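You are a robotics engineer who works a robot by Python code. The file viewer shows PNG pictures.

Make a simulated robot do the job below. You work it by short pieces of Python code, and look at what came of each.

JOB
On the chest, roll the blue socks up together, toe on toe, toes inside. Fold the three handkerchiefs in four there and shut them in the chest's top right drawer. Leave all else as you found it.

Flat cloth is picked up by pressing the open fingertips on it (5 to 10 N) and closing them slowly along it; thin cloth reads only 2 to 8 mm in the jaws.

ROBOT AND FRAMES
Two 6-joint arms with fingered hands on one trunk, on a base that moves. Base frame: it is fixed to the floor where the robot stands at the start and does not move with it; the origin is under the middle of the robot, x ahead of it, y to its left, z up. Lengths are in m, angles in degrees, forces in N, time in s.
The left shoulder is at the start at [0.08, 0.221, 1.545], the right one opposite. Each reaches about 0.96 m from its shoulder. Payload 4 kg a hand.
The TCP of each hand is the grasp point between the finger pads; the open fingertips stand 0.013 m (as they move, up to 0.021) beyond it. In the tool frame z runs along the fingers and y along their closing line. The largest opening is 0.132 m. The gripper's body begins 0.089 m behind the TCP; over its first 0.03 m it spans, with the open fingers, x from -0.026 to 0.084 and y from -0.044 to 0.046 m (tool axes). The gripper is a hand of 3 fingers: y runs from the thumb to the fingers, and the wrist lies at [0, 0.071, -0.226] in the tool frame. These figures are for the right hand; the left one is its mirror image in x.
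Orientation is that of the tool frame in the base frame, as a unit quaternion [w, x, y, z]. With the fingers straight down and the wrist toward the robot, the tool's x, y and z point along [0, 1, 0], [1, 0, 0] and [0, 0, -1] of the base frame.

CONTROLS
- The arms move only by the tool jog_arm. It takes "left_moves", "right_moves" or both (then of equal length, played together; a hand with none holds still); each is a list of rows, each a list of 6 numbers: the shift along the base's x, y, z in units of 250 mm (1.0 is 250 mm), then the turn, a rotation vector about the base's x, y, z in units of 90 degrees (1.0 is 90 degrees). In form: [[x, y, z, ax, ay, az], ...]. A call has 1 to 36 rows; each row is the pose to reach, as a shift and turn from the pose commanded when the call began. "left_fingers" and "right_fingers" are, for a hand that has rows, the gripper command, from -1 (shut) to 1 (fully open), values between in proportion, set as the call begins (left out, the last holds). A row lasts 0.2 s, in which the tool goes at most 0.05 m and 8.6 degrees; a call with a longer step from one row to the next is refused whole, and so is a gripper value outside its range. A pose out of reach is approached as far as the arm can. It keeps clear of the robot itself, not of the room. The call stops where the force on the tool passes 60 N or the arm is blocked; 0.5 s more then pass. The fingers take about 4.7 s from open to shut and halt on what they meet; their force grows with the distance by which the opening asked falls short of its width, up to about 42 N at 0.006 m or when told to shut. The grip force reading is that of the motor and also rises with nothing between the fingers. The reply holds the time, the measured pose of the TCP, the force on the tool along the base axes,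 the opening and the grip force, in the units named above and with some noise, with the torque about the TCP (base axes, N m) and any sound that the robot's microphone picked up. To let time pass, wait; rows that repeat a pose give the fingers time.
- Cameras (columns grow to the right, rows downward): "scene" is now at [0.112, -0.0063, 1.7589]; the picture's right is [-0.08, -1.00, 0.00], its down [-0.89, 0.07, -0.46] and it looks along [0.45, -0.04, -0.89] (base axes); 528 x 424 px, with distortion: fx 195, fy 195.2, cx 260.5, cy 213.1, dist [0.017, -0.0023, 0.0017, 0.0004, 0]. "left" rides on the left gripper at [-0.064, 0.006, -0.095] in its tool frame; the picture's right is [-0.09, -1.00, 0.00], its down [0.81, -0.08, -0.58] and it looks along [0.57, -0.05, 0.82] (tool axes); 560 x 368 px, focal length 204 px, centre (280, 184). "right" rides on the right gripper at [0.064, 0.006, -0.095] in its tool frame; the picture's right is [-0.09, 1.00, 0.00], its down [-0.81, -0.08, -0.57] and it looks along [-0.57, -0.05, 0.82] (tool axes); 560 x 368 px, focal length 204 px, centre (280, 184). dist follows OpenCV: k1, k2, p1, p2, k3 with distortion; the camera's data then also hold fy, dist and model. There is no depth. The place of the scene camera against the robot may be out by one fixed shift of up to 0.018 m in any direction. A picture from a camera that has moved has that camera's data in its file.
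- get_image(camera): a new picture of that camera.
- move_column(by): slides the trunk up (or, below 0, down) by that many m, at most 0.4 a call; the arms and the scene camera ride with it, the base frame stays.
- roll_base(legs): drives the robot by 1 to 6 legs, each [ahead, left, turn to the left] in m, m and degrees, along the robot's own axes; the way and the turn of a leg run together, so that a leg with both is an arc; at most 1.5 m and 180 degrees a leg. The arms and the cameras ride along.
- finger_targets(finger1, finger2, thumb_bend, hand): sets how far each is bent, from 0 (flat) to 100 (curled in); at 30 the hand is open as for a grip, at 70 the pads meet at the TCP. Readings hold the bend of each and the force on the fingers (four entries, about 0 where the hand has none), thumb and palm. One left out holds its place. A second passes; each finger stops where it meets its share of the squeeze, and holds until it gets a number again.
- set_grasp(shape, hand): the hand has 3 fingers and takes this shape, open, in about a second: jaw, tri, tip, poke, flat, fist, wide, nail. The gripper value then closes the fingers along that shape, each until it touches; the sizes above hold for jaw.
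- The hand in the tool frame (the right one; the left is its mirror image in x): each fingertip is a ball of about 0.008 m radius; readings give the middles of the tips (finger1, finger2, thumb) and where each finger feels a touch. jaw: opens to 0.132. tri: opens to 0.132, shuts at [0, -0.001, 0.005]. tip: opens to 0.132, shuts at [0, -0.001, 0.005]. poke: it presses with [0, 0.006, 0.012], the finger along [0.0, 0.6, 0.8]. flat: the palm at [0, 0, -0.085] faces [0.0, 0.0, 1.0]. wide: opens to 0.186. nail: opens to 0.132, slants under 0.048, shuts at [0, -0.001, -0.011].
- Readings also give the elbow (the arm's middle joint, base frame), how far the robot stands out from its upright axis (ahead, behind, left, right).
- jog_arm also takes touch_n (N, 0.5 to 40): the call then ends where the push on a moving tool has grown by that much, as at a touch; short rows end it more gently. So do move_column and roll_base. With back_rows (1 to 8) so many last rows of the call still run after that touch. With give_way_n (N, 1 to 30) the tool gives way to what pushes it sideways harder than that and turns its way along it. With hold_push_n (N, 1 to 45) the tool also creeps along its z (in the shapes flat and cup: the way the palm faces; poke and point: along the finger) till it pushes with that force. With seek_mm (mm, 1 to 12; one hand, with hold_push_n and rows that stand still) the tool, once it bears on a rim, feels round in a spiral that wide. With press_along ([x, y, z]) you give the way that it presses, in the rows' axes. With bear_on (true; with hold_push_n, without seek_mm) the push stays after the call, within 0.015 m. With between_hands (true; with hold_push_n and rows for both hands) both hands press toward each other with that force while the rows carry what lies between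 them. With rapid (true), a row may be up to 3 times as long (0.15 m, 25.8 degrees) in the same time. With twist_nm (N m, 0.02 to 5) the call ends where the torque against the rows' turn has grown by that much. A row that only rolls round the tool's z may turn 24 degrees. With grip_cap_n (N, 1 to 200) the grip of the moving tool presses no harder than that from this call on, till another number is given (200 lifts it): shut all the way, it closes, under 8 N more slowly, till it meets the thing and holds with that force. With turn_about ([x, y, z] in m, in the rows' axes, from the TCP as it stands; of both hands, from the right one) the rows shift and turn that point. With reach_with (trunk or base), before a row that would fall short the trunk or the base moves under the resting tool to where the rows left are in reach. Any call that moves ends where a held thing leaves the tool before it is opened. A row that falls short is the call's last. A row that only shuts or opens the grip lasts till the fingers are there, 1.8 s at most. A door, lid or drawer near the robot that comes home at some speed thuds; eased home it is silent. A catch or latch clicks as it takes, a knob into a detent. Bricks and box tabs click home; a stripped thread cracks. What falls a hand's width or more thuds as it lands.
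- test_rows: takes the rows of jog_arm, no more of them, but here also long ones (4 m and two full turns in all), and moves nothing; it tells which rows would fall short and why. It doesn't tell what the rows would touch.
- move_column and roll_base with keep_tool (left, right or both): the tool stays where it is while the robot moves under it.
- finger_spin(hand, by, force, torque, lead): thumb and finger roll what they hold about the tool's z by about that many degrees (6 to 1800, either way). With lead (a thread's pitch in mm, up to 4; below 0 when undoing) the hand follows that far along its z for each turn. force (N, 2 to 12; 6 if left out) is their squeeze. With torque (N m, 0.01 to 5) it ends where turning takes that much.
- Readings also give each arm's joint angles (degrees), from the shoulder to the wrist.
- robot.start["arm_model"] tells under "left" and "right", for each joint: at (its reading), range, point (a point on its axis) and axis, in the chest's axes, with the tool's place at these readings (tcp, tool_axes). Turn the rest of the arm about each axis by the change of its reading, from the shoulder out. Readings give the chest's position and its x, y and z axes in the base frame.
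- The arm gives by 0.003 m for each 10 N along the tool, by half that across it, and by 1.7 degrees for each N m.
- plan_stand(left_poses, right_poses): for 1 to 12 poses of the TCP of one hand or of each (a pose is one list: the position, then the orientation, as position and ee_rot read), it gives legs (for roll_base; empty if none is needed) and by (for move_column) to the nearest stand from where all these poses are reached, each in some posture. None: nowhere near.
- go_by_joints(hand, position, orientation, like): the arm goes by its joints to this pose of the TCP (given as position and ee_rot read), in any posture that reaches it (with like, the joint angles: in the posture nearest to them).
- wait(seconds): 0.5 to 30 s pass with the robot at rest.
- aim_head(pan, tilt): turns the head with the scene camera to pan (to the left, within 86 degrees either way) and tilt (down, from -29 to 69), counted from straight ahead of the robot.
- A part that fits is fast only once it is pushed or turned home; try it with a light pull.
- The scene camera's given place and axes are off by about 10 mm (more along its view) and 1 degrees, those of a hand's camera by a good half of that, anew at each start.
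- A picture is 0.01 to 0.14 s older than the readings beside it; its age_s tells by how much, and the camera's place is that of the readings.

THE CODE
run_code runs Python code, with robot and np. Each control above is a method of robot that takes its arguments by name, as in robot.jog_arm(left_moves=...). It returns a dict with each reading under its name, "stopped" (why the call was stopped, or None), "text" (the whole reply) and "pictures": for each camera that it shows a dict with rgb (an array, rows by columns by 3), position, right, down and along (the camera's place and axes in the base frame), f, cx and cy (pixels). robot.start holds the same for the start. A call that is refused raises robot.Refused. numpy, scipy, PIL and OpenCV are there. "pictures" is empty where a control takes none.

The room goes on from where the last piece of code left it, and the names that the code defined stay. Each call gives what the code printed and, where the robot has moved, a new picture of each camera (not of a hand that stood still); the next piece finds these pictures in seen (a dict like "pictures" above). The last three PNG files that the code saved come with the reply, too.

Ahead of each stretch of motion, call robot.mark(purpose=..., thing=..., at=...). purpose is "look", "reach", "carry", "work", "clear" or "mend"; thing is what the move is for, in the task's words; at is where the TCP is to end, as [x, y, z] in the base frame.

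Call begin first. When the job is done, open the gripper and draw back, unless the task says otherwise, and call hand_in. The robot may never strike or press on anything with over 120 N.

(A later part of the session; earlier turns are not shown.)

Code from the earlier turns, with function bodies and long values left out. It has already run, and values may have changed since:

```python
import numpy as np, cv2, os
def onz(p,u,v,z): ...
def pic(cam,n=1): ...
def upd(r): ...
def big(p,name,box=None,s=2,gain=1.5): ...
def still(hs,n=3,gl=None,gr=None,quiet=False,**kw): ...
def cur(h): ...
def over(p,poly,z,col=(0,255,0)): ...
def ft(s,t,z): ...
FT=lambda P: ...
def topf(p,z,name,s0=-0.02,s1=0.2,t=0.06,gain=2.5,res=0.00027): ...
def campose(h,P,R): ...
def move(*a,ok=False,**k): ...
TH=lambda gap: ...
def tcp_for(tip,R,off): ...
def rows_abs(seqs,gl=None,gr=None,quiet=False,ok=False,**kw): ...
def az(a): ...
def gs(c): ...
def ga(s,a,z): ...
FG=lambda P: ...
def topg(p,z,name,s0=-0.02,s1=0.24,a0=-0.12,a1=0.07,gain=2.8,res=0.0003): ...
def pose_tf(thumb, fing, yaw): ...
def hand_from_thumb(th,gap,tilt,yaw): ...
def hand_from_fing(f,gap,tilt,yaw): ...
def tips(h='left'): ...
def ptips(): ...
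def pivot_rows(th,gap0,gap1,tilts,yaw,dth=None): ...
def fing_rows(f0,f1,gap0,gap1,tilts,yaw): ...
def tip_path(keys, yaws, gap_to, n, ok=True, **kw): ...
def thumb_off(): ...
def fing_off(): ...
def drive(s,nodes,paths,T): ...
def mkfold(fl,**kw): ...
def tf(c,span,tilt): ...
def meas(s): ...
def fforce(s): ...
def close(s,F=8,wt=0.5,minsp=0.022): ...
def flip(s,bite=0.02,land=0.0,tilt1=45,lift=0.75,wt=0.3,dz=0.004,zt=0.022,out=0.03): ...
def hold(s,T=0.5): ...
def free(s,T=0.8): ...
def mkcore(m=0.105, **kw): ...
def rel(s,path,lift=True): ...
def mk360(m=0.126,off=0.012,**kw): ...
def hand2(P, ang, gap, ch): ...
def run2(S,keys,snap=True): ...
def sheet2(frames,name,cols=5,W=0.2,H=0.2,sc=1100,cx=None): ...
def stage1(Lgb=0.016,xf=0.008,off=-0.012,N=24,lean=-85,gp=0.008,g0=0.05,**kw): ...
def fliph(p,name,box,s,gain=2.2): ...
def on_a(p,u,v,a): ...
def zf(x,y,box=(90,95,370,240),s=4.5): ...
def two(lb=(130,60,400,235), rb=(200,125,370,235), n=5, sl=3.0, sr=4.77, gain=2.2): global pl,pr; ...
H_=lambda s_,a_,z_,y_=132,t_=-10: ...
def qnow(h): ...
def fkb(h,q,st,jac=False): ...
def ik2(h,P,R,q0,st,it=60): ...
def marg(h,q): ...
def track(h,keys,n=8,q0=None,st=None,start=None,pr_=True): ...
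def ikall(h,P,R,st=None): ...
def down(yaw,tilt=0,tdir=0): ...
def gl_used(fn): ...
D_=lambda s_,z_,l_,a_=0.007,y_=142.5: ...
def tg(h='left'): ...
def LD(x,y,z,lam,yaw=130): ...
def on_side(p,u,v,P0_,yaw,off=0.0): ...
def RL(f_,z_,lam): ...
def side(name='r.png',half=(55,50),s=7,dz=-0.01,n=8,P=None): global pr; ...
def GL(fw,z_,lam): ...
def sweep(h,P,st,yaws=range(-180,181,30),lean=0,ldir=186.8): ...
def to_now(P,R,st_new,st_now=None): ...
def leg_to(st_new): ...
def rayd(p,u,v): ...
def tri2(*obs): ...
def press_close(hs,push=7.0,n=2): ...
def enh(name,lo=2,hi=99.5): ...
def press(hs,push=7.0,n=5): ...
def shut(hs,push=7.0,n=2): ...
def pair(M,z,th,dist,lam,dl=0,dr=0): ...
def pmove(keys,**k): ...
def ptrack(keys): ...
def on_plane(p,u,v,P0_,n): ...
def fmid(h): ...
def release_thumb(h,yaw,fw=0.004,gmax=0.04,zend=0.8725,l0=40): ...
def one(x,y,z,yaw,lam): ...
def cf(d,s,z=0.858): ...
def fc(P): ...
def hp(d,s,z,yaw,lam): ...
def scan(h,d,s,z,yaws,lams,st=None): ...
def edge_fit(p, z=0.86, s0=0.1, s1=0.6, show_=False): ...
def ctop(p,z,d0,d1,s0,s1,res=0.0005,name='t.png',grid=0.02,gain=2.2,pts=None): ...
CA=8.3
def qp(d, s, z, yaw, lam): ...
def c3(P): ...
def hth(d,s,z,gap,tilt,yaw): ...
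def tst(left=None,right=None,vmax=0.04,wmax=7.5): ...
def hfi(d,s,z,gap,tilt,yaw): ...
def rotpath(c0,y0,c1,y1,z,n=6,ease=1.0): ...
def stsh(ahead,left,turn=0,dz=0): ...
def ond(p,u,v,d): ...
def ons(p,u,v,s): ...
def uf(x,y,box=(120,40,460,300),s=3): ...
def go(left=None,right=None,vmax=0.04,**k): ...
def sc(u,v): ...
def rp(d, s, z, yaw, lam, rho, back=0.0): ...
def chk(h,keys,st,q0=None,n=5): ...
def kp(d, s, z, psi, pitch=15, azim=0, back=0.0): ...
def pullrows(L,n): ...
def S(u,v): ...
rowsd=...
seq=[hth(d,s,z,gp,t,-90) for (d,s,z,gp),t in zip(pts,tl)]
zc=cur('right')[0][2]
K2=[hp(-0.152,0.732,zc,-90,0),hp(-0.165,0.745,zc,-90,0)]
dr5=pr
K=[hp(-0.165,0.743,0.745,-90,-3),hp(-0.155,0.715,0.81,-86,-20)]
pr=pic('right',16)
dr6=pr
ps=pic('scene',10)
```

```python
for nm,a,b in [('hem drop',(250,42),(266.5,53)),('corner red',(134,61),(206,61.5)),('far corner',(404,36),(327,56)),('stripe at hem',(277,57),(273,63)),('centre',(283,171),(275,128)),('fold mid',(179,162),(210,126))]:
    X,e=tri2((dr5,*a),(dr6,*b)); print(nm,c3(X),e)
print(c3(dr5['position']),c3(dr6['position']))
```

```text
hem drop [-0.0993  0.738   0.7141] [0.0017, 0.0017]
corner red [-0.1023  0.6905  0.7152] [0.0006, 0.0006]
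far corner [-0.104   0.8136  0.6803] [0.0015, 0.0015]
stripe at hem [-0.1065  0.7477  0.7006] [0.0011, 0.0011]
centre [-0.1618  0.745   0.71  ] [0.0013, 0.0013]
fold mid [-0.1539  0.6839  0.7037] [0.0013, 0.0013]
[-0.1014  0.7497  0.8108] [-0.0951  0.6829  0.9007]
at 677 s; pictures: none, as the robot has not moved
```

```python
robot.mark(purpose='carry',thing='white handkerchief (slide to the edge)',at=[float(v) for v in cf(0.05,0.27,0.877)])
press(['left'],4.5,3); zc=cur('left')[0][2]
KL=[hp(0.09,0.18,zc,108,0),hp(0.075,0.23,zc,108,0),hp(0.05,0.27,zc,108,0)]
KR=[hp(-0.14,0.67,0.885,-72,-35),hp(-0.12,0.58,0.915,-42,-46),kp(-0.09,0.47,0.905,186,36,-6)]
print(tst(KL,KR,0.03)); o=track('right',KR)
r=go(KL,KR,0.025,gr=0.04)
pl=pic('left',4); big(pl,'l.png',(130,0,450,290),3.2,2.0); ctop(pl,0.866,-0.06,0.14,0.17,0.37,0.0003,'t.png',gain=2.0)
```

```text
pressed {'left': (0.8766, 4.7)}
every row is in reach
   right [ 0.455 -0.043  0.885] [  -7  -13  111    5 -101   66] err 0.000 dq 3 margin 14 elbow [0.08 0.01 1.1 ] wrist [0.42 0.02 1.11]
   right [0.462 0.049 0.915] [-28 -19 118  -5 -96  55] err 0.000 dq 3 margin 15 elbow [ 0.05 -0.02  1.1 ] wrist [0.37 0.11 1.12]
   right [0.472 0.162 0.908] [-42 -20 115 -11 -86  30] err 0.000 dq 4 margin 20 elbow [ 0.05 -0.04  1.1 ] wrist [0.33 0.16 1.1 ]
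t 682.3 stopped None stand [0.0677, 0.2393, -5.9] 1.4703
  left [0.5857 0.3797 0.877 ] yaw 116 z [-0. -0. -1.] F [0.3, 1.4, 4.3] gap 0.0672 gf 0.1 ff [0.0, 0.0, 0.0, 0.0, 0.1, 0.1] q [4.4, 0.0, 0.0, 97.6, 35.6, -79.0, 116.4]
  right [0.4707 0.1622 0.9076] yaw 13 z [ 0.81  0.03 -0.59] F [1.1, -0.4, -0.1] gap 0.0398 gf 0.0 ff [0.0, 0.1, 0.0, 0.0, 0.0, 0.0] q [-42.8, -19.9, 0.0, 115.1, -11.2, -86.1, 30.5]
at 682 s; pictures: scene, right, left, l.png, t.png
```

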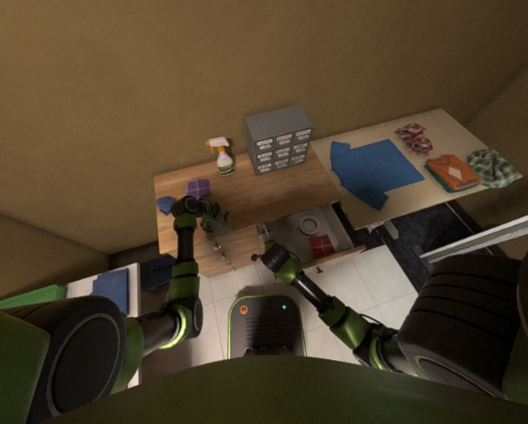

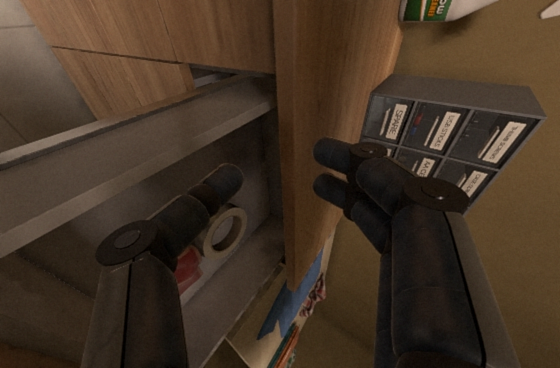

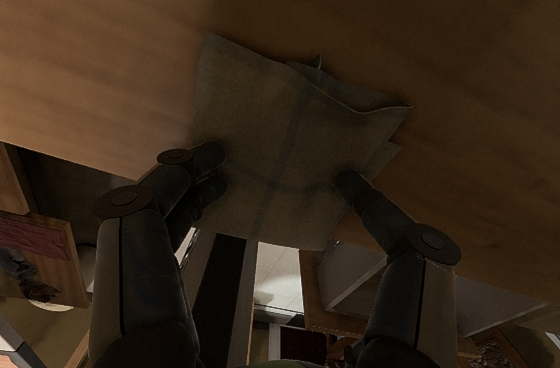

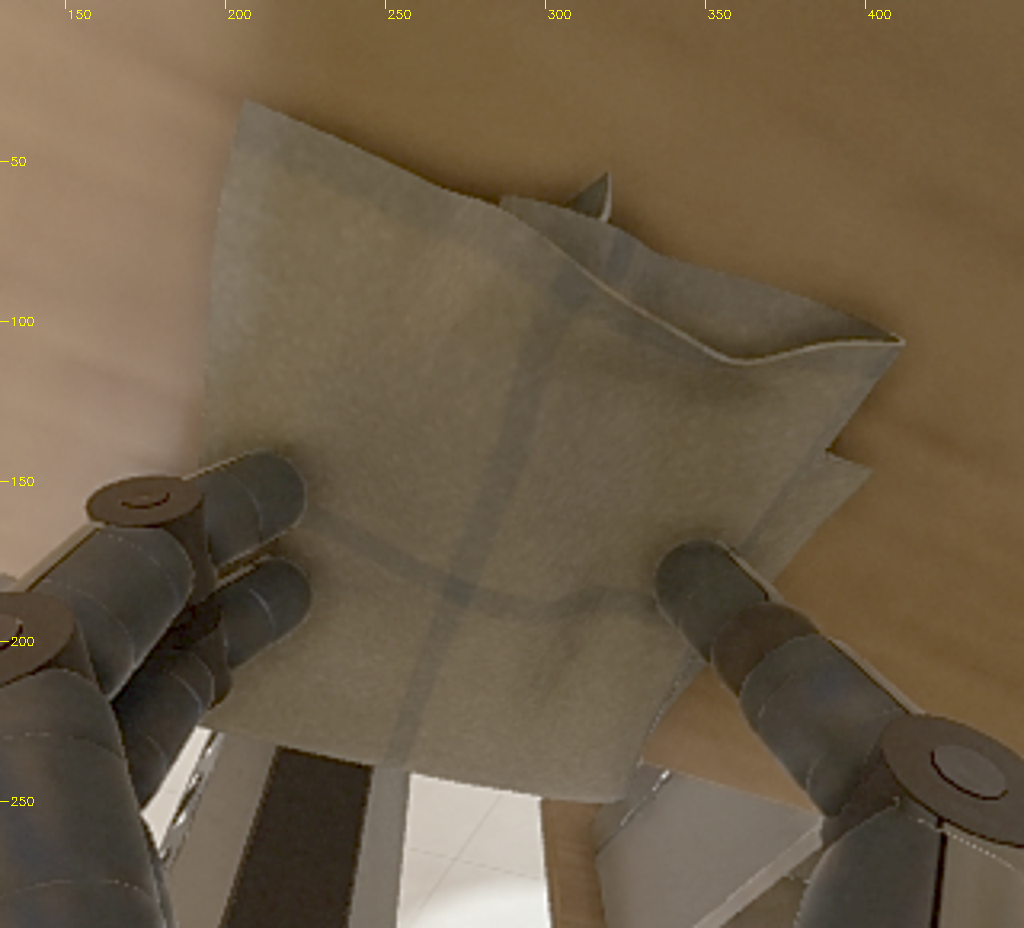

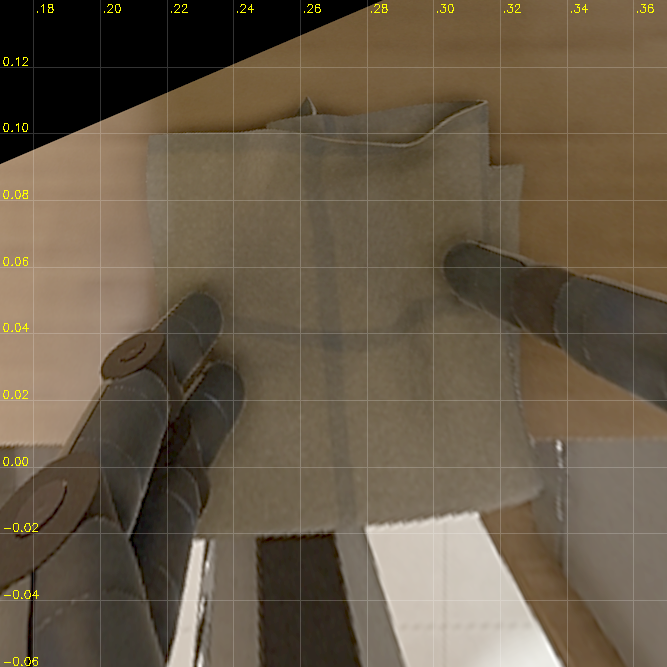

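```python
KL=[hp(0.052,0.268,0.915,108,0),hp(0.14,0.235,0.945,114,0),hp(0.26,0.208,0.935,120,0),hp(0.28,0.205,0.925,121,0)]
KR=[kp(-0.085,0.42,0.90,184,33,-4),kp(-0.075,0.33,0.885,181,27,0),kp(-0.052,0.277,0.872,180,22,2),kp(-0.034,0.274,0.867,180,20,2)]
print(tst(KL,KR,0.035))
robot.mark(purpose='reach',thing='white handkerchief (folded)',at=[float(v) for v in kp(-0.009,0.274,0.864,180,20)[0]])
r=go(KL,KR,0.035)
pr=pic('right',4); pl=pic('left',4)
big(pr,'r.png',(150,20,420,290),3.6,2.4); ctop(pl,0.866,0.18,0.38,0.11,0.31,0.0003,'t.png',gain=2.2)
```

```text
every row is in reach
t 685.6 stopped None stand [0.0677, 0.2393, -5.9] 1.4703
  left [0.8045 0.4773 0.9246] yaw 129 z [-0.   -0.01 -1.  ] F [-0.4, 0.3, -0.2] gap 0.0672 gf 0.0 ff [0.0, 0.0, 0.0, 0.1, 0.1, 0.1] q [13.5, 35.5, 0.0, 54.9, 35.7, -70.8, 115.6]
  right [0.4976 0.3641 0.8689] yaw 11 z [ 0.92  0.16 -0.35] F [1.4, 0.7, 0.5] gap 0.0398 gf 0.0 ff [0.0, 0.1, 0.0, 0.1, 0.1, 0.1] q [-65.8, -0.8, 0.0, 83.6, -24.8, -65.1, 56.8]
at 686 s; pictures: scene, right, left, r.png, t.png
```

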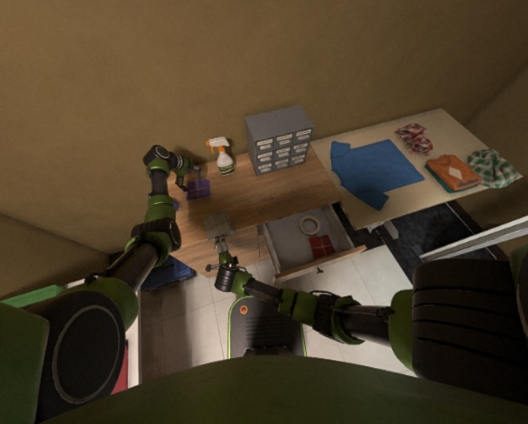

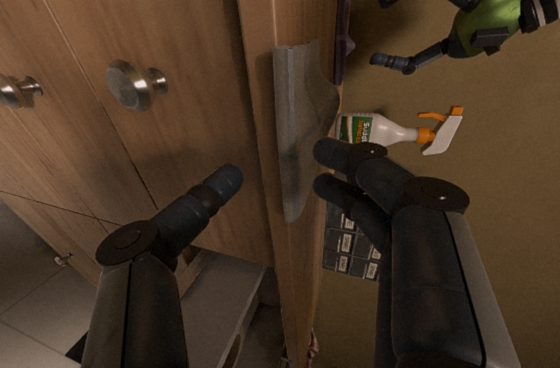

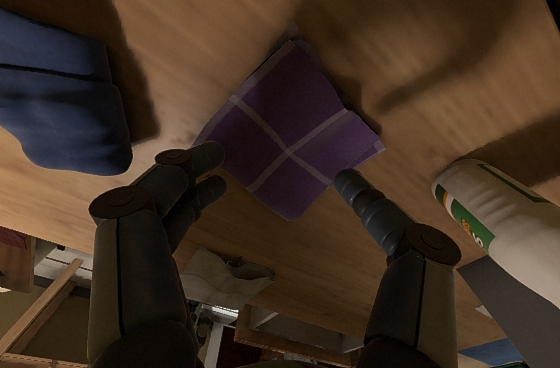

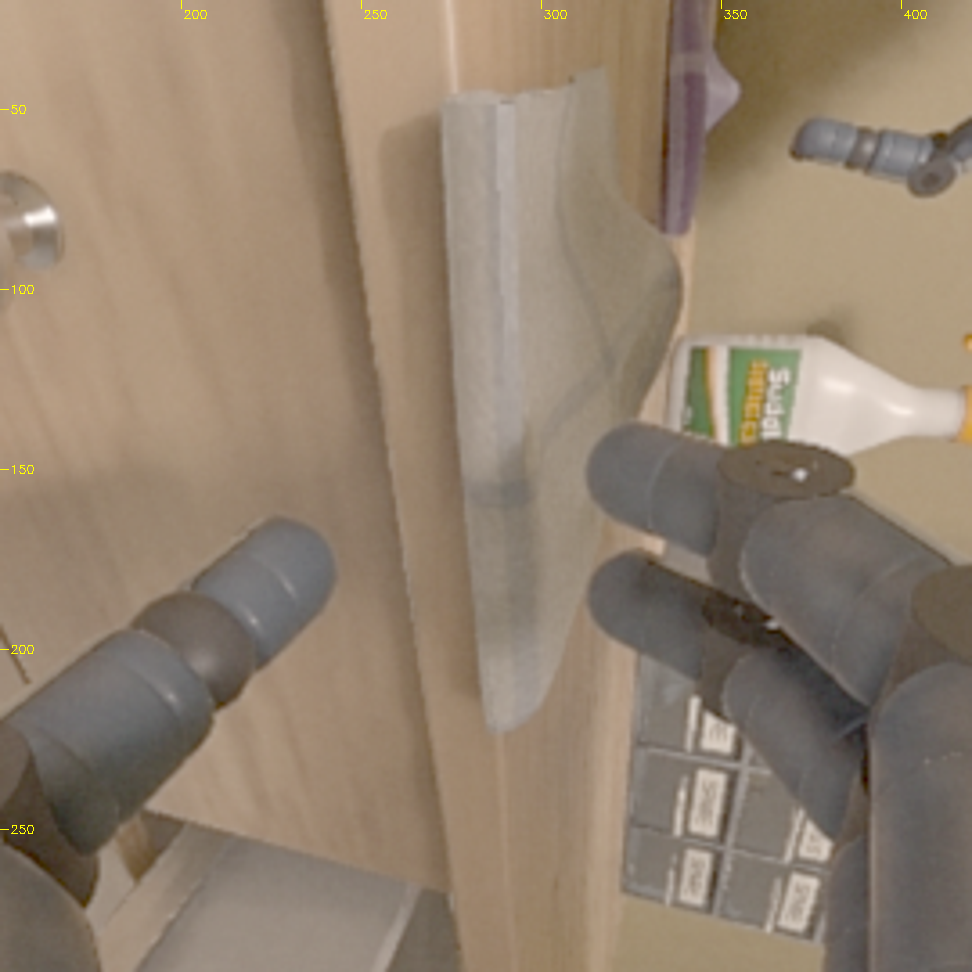

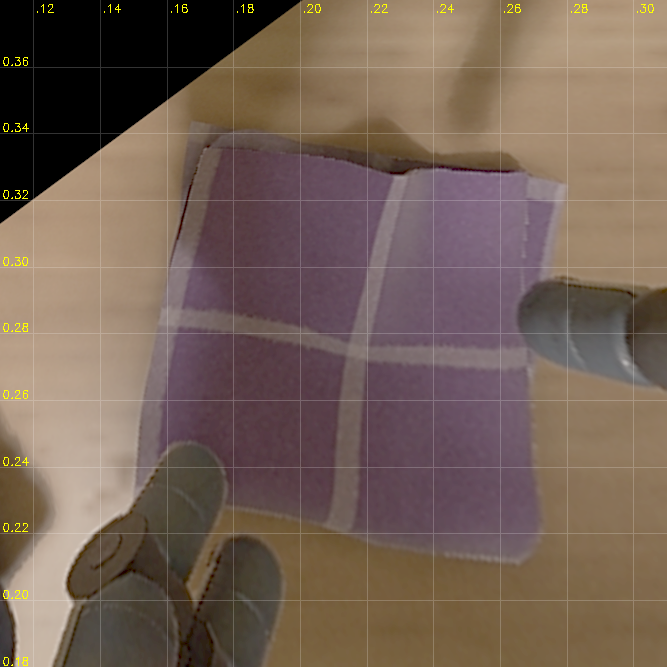

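```python
print([ons(pr,287+2.2,157+3.6,s) for s in (0.269,0.273,0.277)], ons(pr,279+2.2,157+3.6,0.273))
e=ons(pr,287+2.2,157+3.6,0.273); assert -0.04<e[0]<-0.016
sh=float(np.clip(e[0]+0.020+0.007,-0.004,0.001)); print(sh)
seq=[kp(d+sh,0.274,z+0.002,180,20,2) for d,z in rowsd]
r=rows_abs({'right':seq},gr=0.0)
pr=pic('right',3); big(pr,'r.png',(150,20,420,290),3.6,2.4)
print([c3(t) for t in tips('right')])
```

```text
[array([-0.0216,  0.269 ,  0.8681]), array([-0.0142,  0.273 ,  0.8654]), array([-0.0068,  0.277 ,  0.8627])] [-0.0153  0.273   0.8602]
Traceback (most recent call last):
  File "code308", line 2, in <module>
    e=ons(pr,287+2.2,157+3.6,0.273); assert -0.04<e[0]<-0.016
                                            ^^^^^^^^^^^^^^^^^
AssertionError
at 686 s; pictures: none, as the robot has not moved
```

```python
F=[(-0.012,0.8945,68),(0.003,0.891,64),(0.012,0.882,62),(0.0135,0.873,62),(0.0135,0.8708,62),(0.010,0.8708,62),(0.005,0.8708,63),(0.001,0.8708,64)]
seq=[hfi(d,0.274,z,0.04,t,2) for d,z,t in F]
print([c3(P+R@np.array([0,-0.028,0.004])) for P,R in seq[2:5]])
r=rows_abs({'right':seq})
pr=pic('right',3); big(pr,'r.png',(150,20,420,290),3.6,2.4)
print([c3(t) for t in tips('right')])
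```

```text
[array([-0.0152,  0.275 ,  0.8333]), array([-0.0137,  0.275 ,  0.8243]), array([-0.0137,  0.275 ,  0.8221])]
t 687.6 stopped None stand [0.0677, 0.2393, -5.9] 1.4703
  right [0.5207 0.367  0.8485] yaw 11 z [ 0.88  0.16 -0.44] F [1.8, 0.6, 0.6] gap 0.0398 gf 0.0 ff [0.0, 0.0, 0.1, 0.0, 0.0, 0.0] q [-61.3, 3.3, 0.0, 78.7, -18.5, -66.1, 50.5]
[array([0.0009, 0.2607, 0.871 ]), array([0.0008, 0.2847, 0.8718]), array([-0.0253,  0.275 ,  0.8204])]
at 688 s; pictures: scene, right, r.png
```

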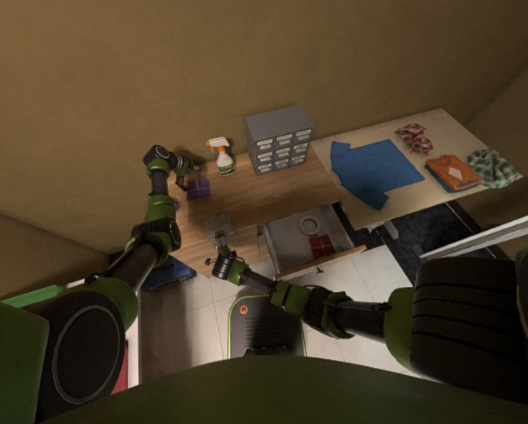

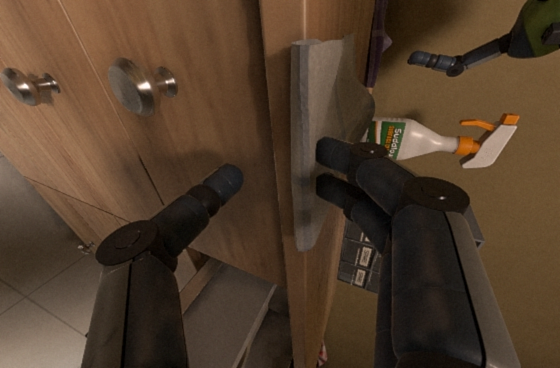

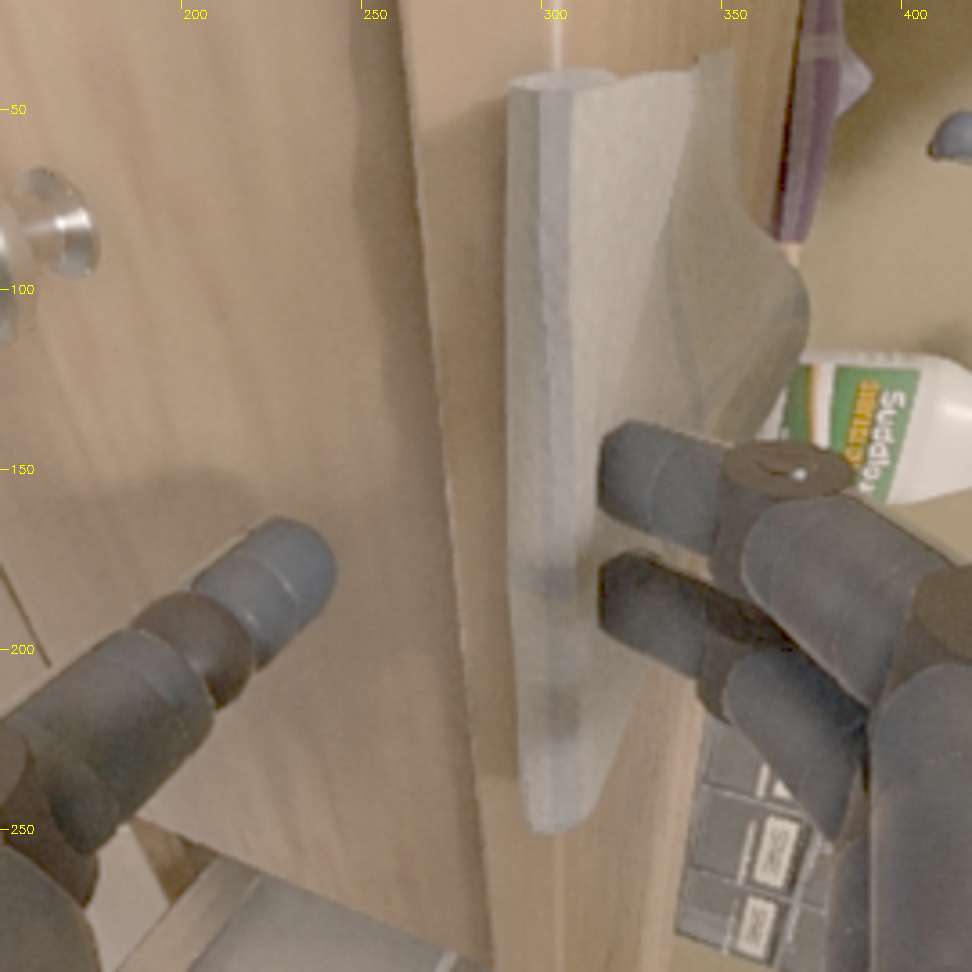

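```python
print([ons(pr,305+2.2,181+3.6,s) for s in (0.269,0.273,0.277)],'left end',[ons(pr,303+2.2,44+3.6,s) for s in (0.21,0.214,0.218)],'right end',[ons(pr,303+2.2,249+3.6,s) for s in (0.326,0.331,0.336)])
pl=pic('left',8); big(pl,'l.png',(170,235,300,330),7,2.4)
ps=pic('scene',10); ctop(ps,0.866,-0.08,0.14,0.18,0.40,0.0004,'t.png',gain=1.6)
```

```text
[array([-0.0205,  0.269 ,  0.8658]), array([-0.015 ,  0.273 ,  0.8637]), array([-0.0094,  0.277 ,  0.8617])] left end [array([-0.5608,  0.21  ,  1.068 ]), array([0.5174, 0.214 , 0.663 ]), array([1.5956, 0.218 , 0.258 ])] right end [array([-0.0178,  0.326 ,  0.8633]), array([-0.0141,  0.331 ,  0.8619]), array([-0.0105,  0.336 ,  0.8605])]
at 688 s; pictures: l.png, t.png
```

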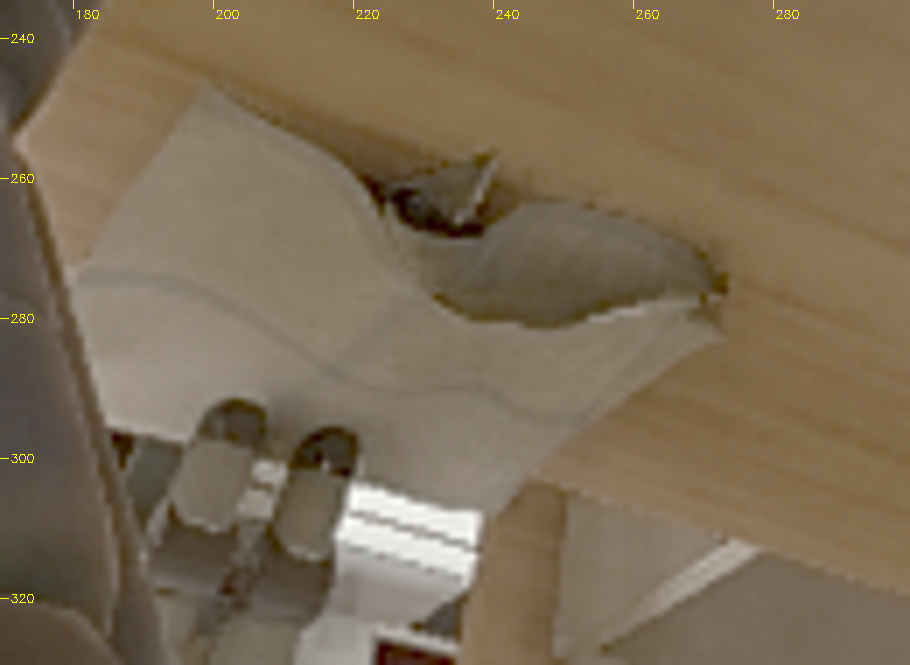

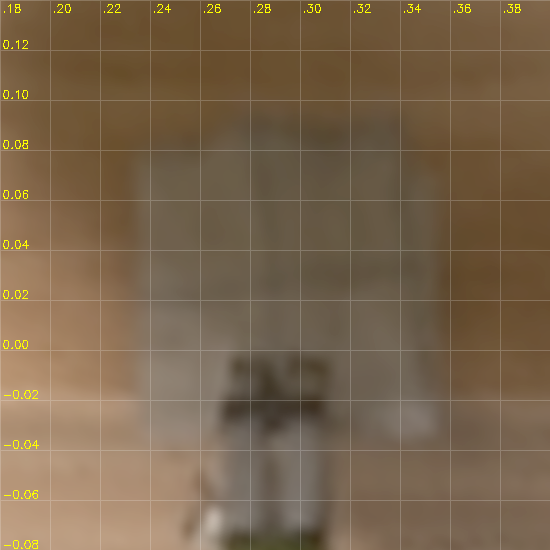

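```python
seq=[hfi(d,0.274,z,0.04,t,2) for d,z,t in [(0.003,0.879,63),(0.013,0.880,62),(0.0165,0.875,61),(0.0165,0.871,61)]]
robot.mark(purpose='mend',thing='white handkerchief (draw the fold out)',at=[float(v) for v in hfi(0.002,0.274,0.871,0.04,61,2)[0]])
r=rows_abs({'right':seq},quiet=True)
r=still(['right'],n=3,hold_push_n=4.5,press_along=[0,0,-1]); print([c3(t) for t in tips('right')])
P,R=cur('right')
r=rows_abs({'right':[(P-az(CA)*x,R) for x in (0.003,0.007,0.011,0.014)]},hold_push_n=4.0,press_along=[0,0,-1])
pr=pic('right',3); big(pr,'r.png',(150,20,420,290),3.6,2.4)
print([c3(t) for t in tips('right')])
```

```text
t 689.7 stopped None stand [0.0677, 0.2393, -5.9] 1.4703
  right [0.5347 0.3686 0.8479] yaw 11 z [ 0.86  0.15 -0.49] F [1.2, 0.5, 1.7] gap 0.0403 gf 0.0 ff [0.1, 0.0, 0.1, 0.0, 0.0, 0.0] q [-59.0, 5.5, 0.0, 77.4, -15.4, -68.1, 46.9]
[array([0.0161, 0.2611, 0.8695]), array([0.016 , 0.2852, 0.8703]), array([-0.0126,  0.2754,  0.8203])]
t 691.2 stopped None stand [0.0677, 0.2393, -5.9] 1.4703
  right [0.521  0.3664 0.847 ] yaw 11 z [ 0.86  0.15 -0.49] F [2.3, 0.5, 3.4] gap 0.0403 gf 0.0 ff [0.0, 0.0, 0.0, 0.0, 0.0, 0.0] q [-60.4, 3.9, 0.0, 79.1, -15.8, -68.6, 48.3]
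[array([0.0022, 0.2609, 0.87  ]), array([0.0044, 0.2856, 0.8697]), array([-0.0264,  0.2757,  0.8194])]
at 691 s; pictures: scene, r.png
```

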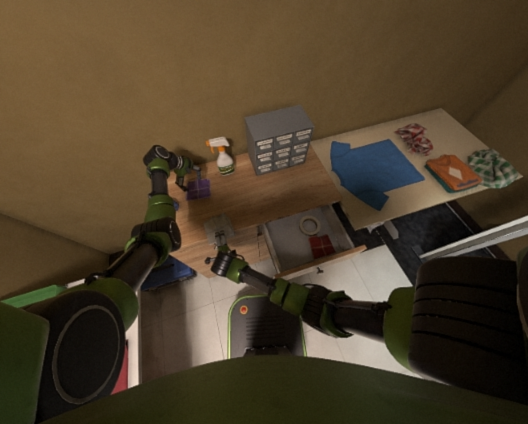

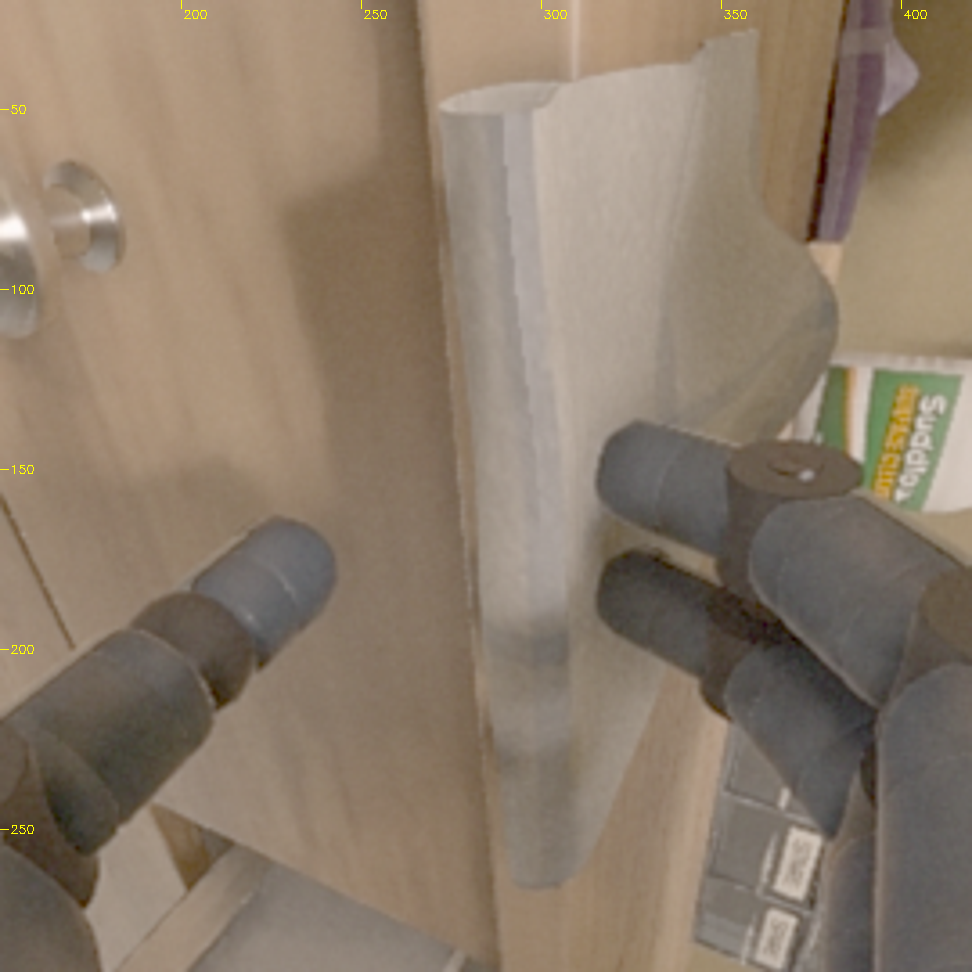

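```python
print(ons(pr,299+2.2,200+3.6,0.273))
G_=[(0.002,0.8725,0.031,63),(0.001,0.873,0.025,65),(0.0,0.873,0.019,67),(-0.001,0.873,0.014,69),(-0.002,0.873,0.008,70),(-0.003,0.8725,0.003,70),(-0.004,0.872,0.0,70),(-0.0045,0.872,-0.002,70),(-0.0045,0.872,-0.002,70)]
seq=[hfi(d,0.274,z,gp,t,2) for d,z,gp,t in G_]
print([c3(P+R@np.array([0,-(max(g_[2],0)/2+0.008),0.0045])) for (P,R),g_ in zip(seq,G_)])
robot.mark(purpose='reach',thing='white handkerchief (folded)',at=[float(v) for v in seq[-1][0]])
r=rows_abs({'right':seq},gr=0.0); print([c3(t) for t in tips('right')])
pr=pic('right',3); big(pr,'r0.png',(150,20,420,290),3.0,2.4)
assert r['right_finger_gap']<0.006 and r['right_gripper_force']>12
KR=[qp(-0.007,0.274,0.889,2,-66),qp(0.008,0.28,0.945,1,-53),qp(0.015,0.30,0.995,-2,-44)]
robot.mark(purpose='carry',thing='white handkerchief (into the drawer)',at=[float(v) for v in qp(-0.10,0.61,0.73,-90,25)[0]])
r=go(None,KR,0.03)
pr=pic('right',3); pl=pic('left',3)
big(pr,'r.png',(100,0,420,290),3.2,2.4); big(pl,'l.png',(130,230,370,368),4.5,2.4)
```

```text
[-0.0303  0.273   0.8662]
[array([-0.0199,  0.2748,  0.8311]), array([-0.0169,  0.2746,  0.8363]), array([-0.0142,  0.2745,  0.8412]), array([-0.0123,  0.2744,  0.8454]), array([-0.0108,  0.2743,  0.8509]), array([-0.0101,  0.2742,  0.8551]), array([-0.0101,  0.2742,  0.8574]), array([-0.0102,  0.2742,  0.8583]), array([-0.0102,  0.2742,  0.8583])]
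t 693.6 stopped None stand [0.0676, 0.2393, -5.9] 1.4704
  right [0.5232 0.3667 0.8683] yaw 10 z [ 0.92  0.17 -0.35] F [-4.1, -0.6, 4.6] gap 0.0 gf 20.3 ff [0.1, 0.0, 0.0, 0.0, 6.8, 0.1] q [-62.4, 1.5, 0.0, 80.8, -23.6, -62.6, 53.5]
  * right_touch: [-, -, [-0.0053, -0.0092, 0.0162]]
[array([-0.0055,  0.2622,  0.8713]), array([-0.0032,  0.286 ,  0.8713]), array([-0.011 ,  0.2743,  0.858 ])]
t 695.6 stopped None stand [0.0676, 0.2393, -5.9] 1.4703
  right [0.5517 0.3453 0.9981] yaw 6 z [ 0.69  0.08 -0.72] F [0.5, 0.2, -0.1] gap 0.0 gf 19.9 ff [0.0, 0.0, 0.0, 0.0, 0.0, 0.1] q [-51.0, 12.6, 0.0, 100.3, -2.4, -109.6, 38.1]
at 696 s; pictures: scene, right, r0.png, r.png, l.png
```

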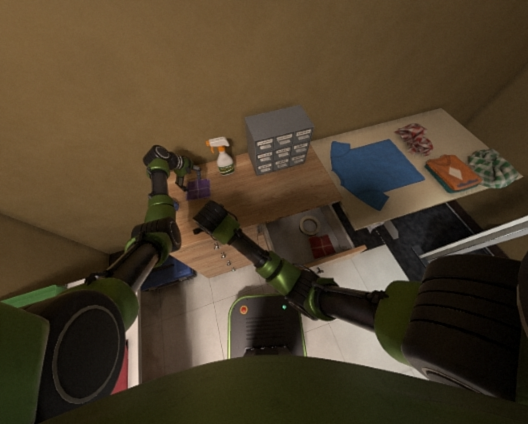

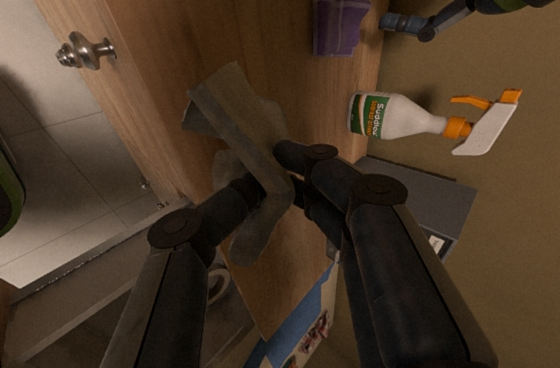

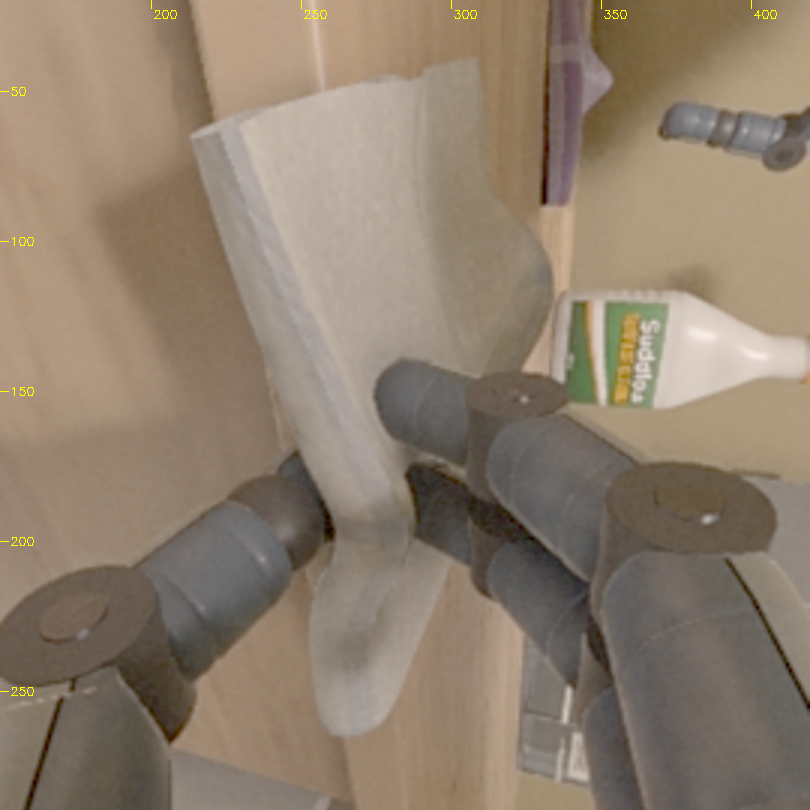

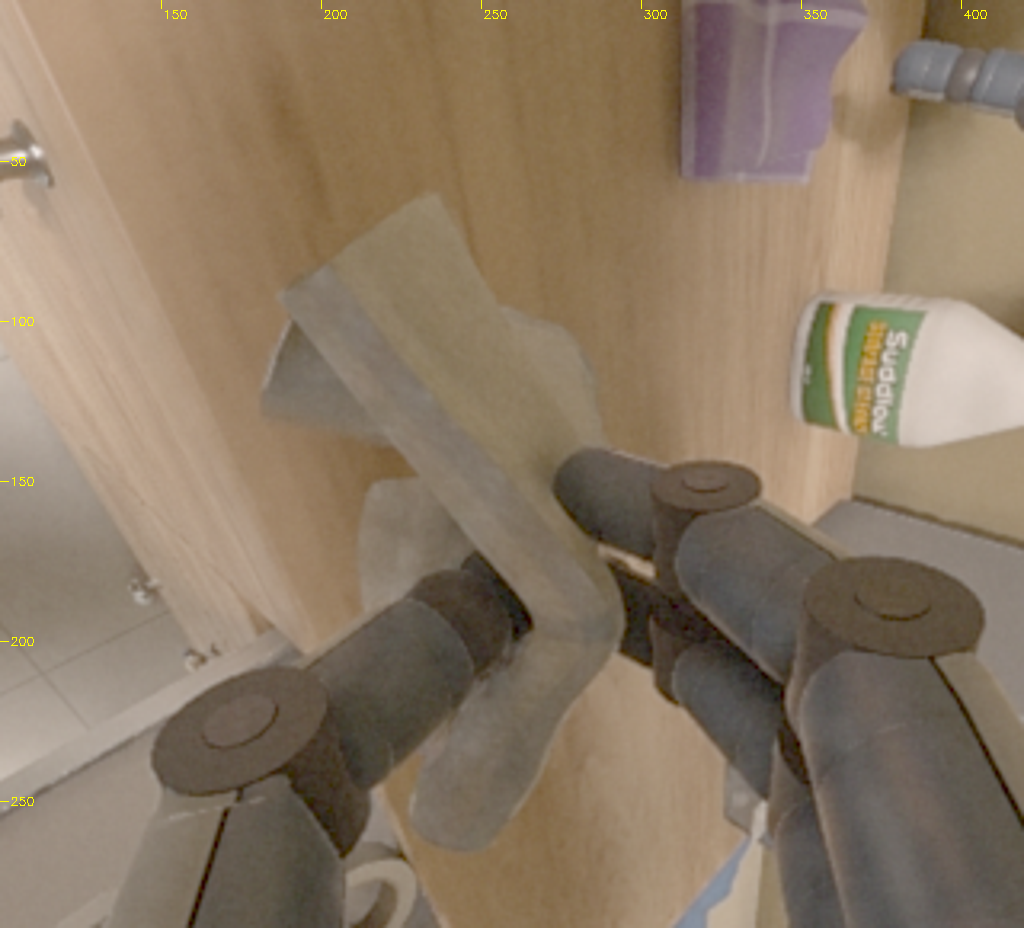

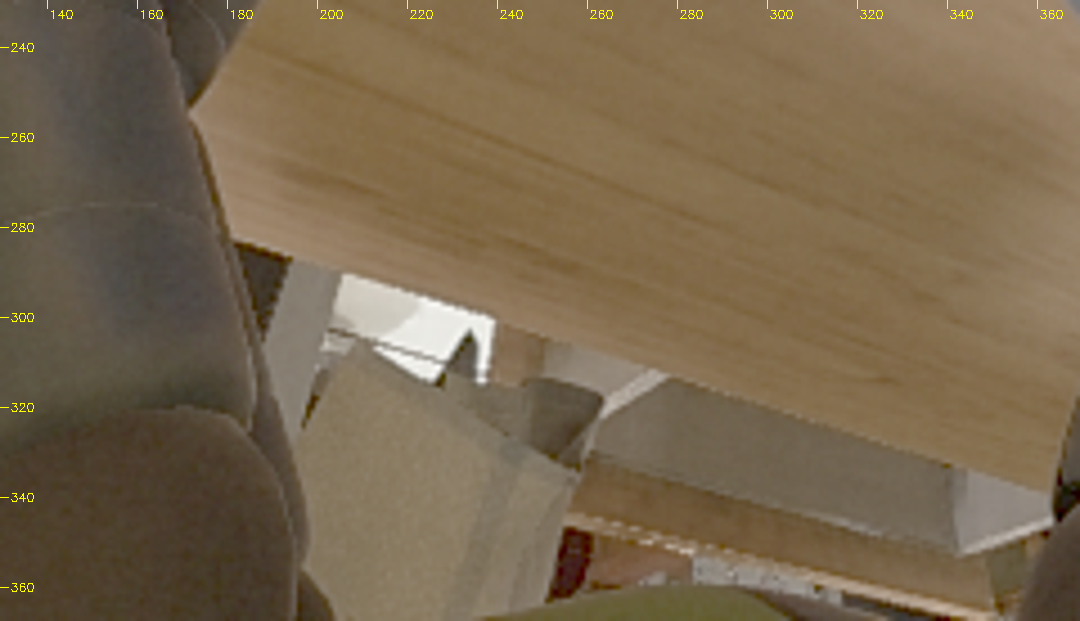

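```python
print([ond(pl,234,303,d) for d in (0.02,0.04,0.06)])
KR=[qp(0.025,0.325,1.03,-4,-50),qp(0.035,0.345,1.05,-6,-53)]
KL=[rp(0.20,0.20,0.955,128,3,16),rp(0.115,0.225,0.965,138,5,42)]
print(tst(KL,KR,0.035)); o=track('right',KR); o=track('left',KL)
```

```text
[array([0.02  , 0.3082, 0.8679]), array([0.04  , 0.2991, 0.8776]), array([0.06  , 0.29  , 0.8873])]
every row is in reach
   right [0.565 0.322 1.033] [ -50   11  106   -7 -109   37] err 0.000 dq 1 margin 5 elbow [0.21 0.09 1.11] wrist [0.44 0.31 1.23]
   right [0.577 0.304 1.053] [ -48   10  109   -9 -109   36] err 0.000 dq 0 margin 6 elbow [0.21 0.09 1.11] wrist [0.44 0.3  1.25]
   left [0.725 0.472 0.96 ] [ 19  27  73  43 -85 132] err 0.000 dq 3 margin 30 elbow [0.37 0.5  1.15] wrist [0.71 0.57 1.17]
   left [0.645 0.437 0.969] [ 24  19  78  58 -90 150] err 0.000 dq 2 margin 22 elbow [0.32 0.5  1.13] wrist [0.65 0.61 1.13]
at 696 s; pictures: scene
```

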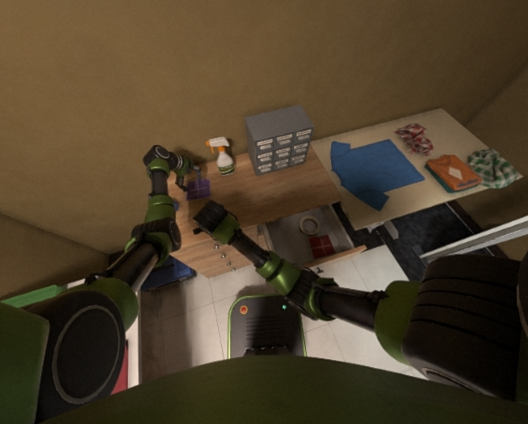

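```python
robot.mark(purpose='mend',thing='white handkerchief (turned-back corner)',at=[float(v) for v in cf(0.06,0.34,0.935)])
r=go(KL,KR,0.035,gl=0.04)
upd(robot.wait(seconds=0.8))
pl=pic('left',6); wl1=pl; fliph(pl,'l.png',(190,130,400,330),5,2.4)
pr=pic('right',4); big(pr,'r.png',(130,20,400,290),3.4,2.4)
```

```text
t 698.6 stopped None stand [0.0677, 0.2393, -5.9] 1.4703
  left [0.6452 0.4372 0.9686] yaw 150 z [-0.3  -0.61 -0.74] F [-1.4, -0.1, -1.2] gap 0.0392 gf 0.0 ff [0.1, 0.0, 0.1, 0.1, 0.1, 0.0] q [23.9, 18.9, 0.0, 78.2, 58.3, -89.9, 150.1]
  right [0.5775 0.3038 1.0522] yaw 2 z [ 0.8   0.04 -0.6 ] F [0.7, 0.9, -0.3] gap 0.0 gf 19.3 ff [0.0, 0.0, 0.0, 0.0, 0.0, 0.0] q [-48.2, 10.3, 0.0, 109.6, -8.6, -109.6, 36.4]
at 699 s; pictures: scene, right, left, l.png, r.png
```

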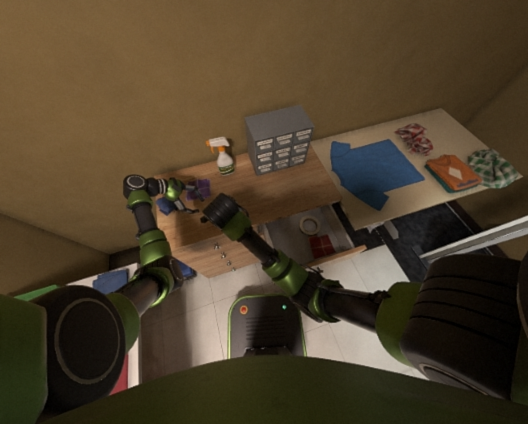

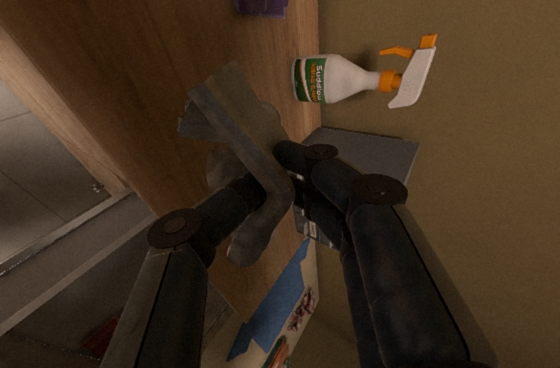

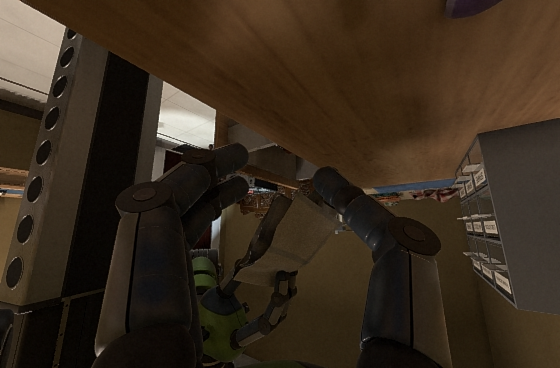

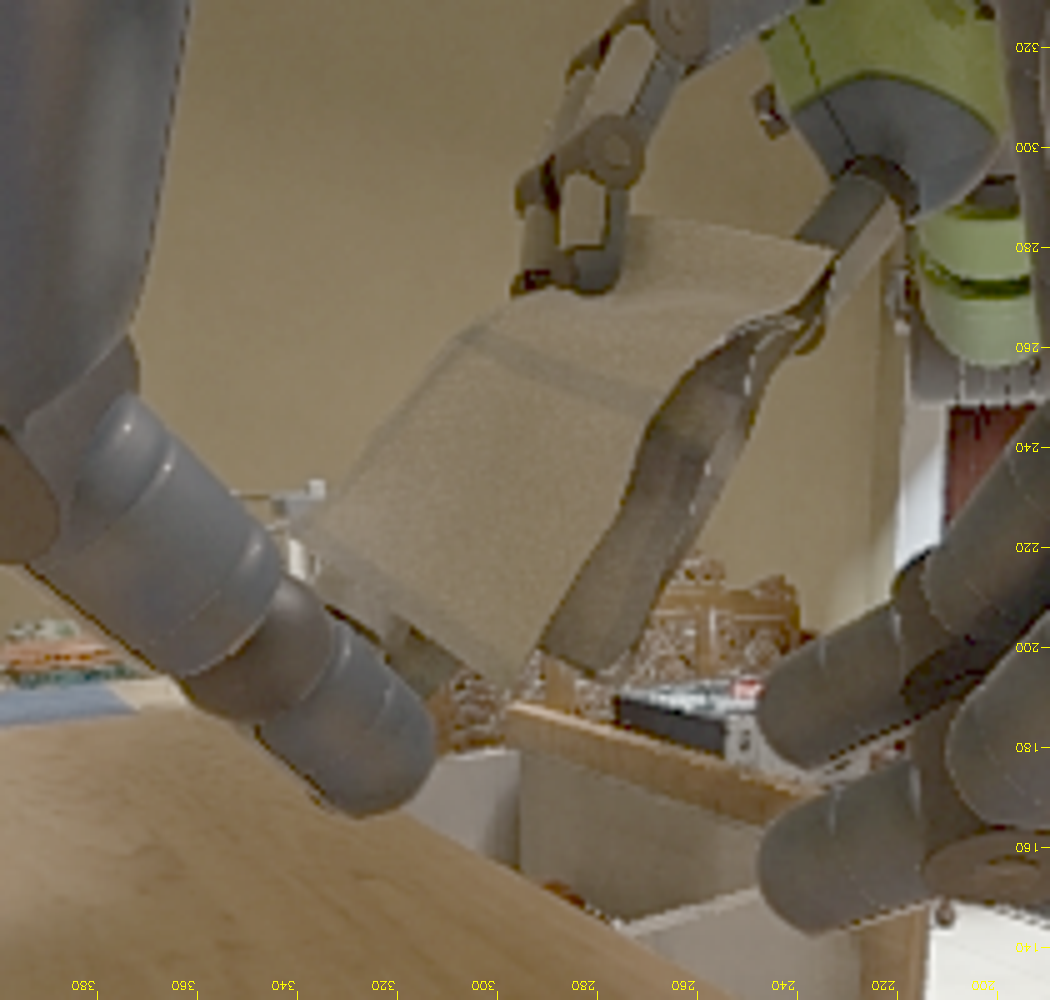

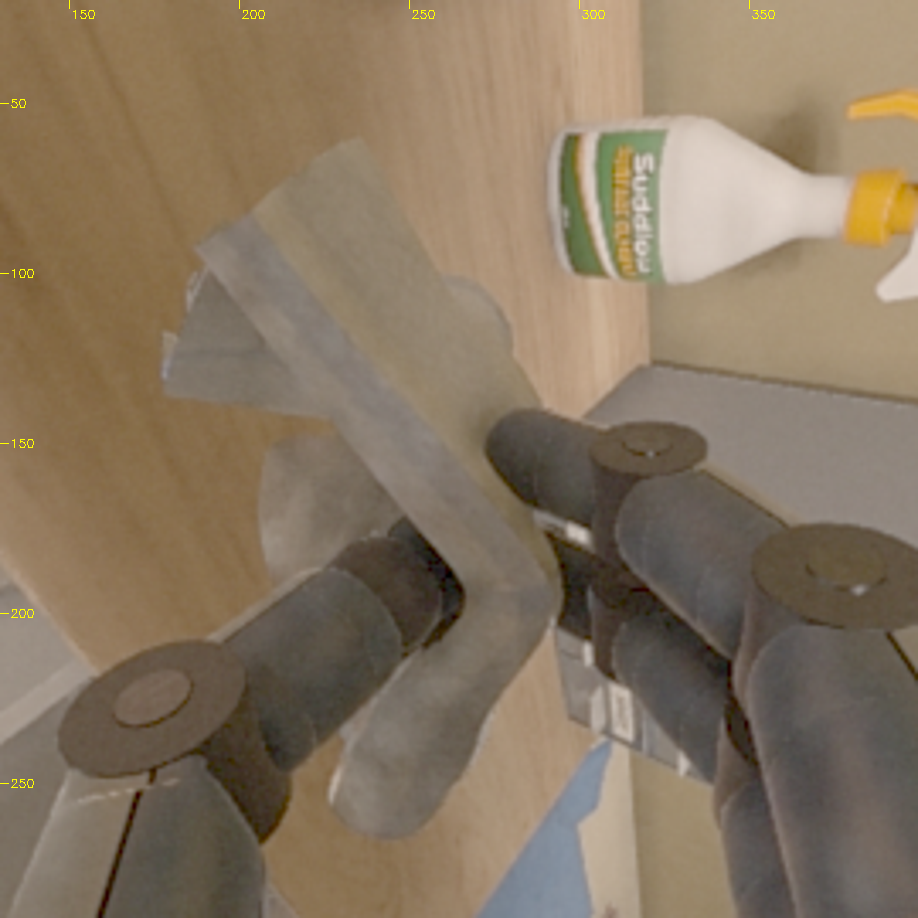

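```python
X,e=onz(wl1,314,188,0.93),0; print(c3(X))
KR=[qp(0.035,0.365,1.05,-30,-52),qp(0.035,0.39,1.05,-56,-51)]
Gt=(0.053,0.415,0.935)
KL=[rp(0.105,0.27,0.965,142,5,54),rp(*Gt,146,5,68,0.105)]
print(tst(KL,KR,0.035)); o=track('right',KR); o=track('left',KL+[rp(*Gt,146,5,68,0)])
for P,R in KL+[rp(*Gt,146,5,68,0)]: print(c3(P),'mount',c3(P+R@np.array([-0.084,0,-0.089])))
```

```text
[0.0389 0.4336 0.93  ]
every row is in reach
   right [0.581 0.285 1.053] [ -50   16  102  -12 -113   61] err 0.000 dq 3 margin 2 elbow [0.23 0.11 1.12] wrist [0.46 0.33 1.25]
   right [0.585 0.262 1.053] [ -49   23   92  -12 -115   86] err 0.000 dq 3 margin 0 elbow [0.26 0.14 1.14] wrist [0.5  0.36 1.25]
   left [0.641 0.392 0.968] [ 22  18  73  65 -86 156] err 0.000 dq 1 margin 16 elbow [0.32 0.5  1.13] wrist [0.65 0.59 1.1 ]
   left [0.645 0.333 0.976] [ 18  18  67  75 -79 162] err 0.000 dq 1 margin 10 elbow [0.32 0.48 1.13] wrist [0.65 0.55 1.06]
   left [0.611 0.241 0.937] [  7  12  69  77 -68 160] err 0.000 dq 2 margin 10 elbow [0.29 0.46 1.11] wrist [0.62 0.46 1.02]
[0.1071 0.2666 0.9679] mount [0.1756 0.1664 0.9521]
[0.1019 0.3254 0.976 ] mount [0.159  0.2268 0.9314]
[0.0552 0.4109 0.9369] mount [0.1124 0.3124 0.8922]
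at 699 s; pictures: scene
```

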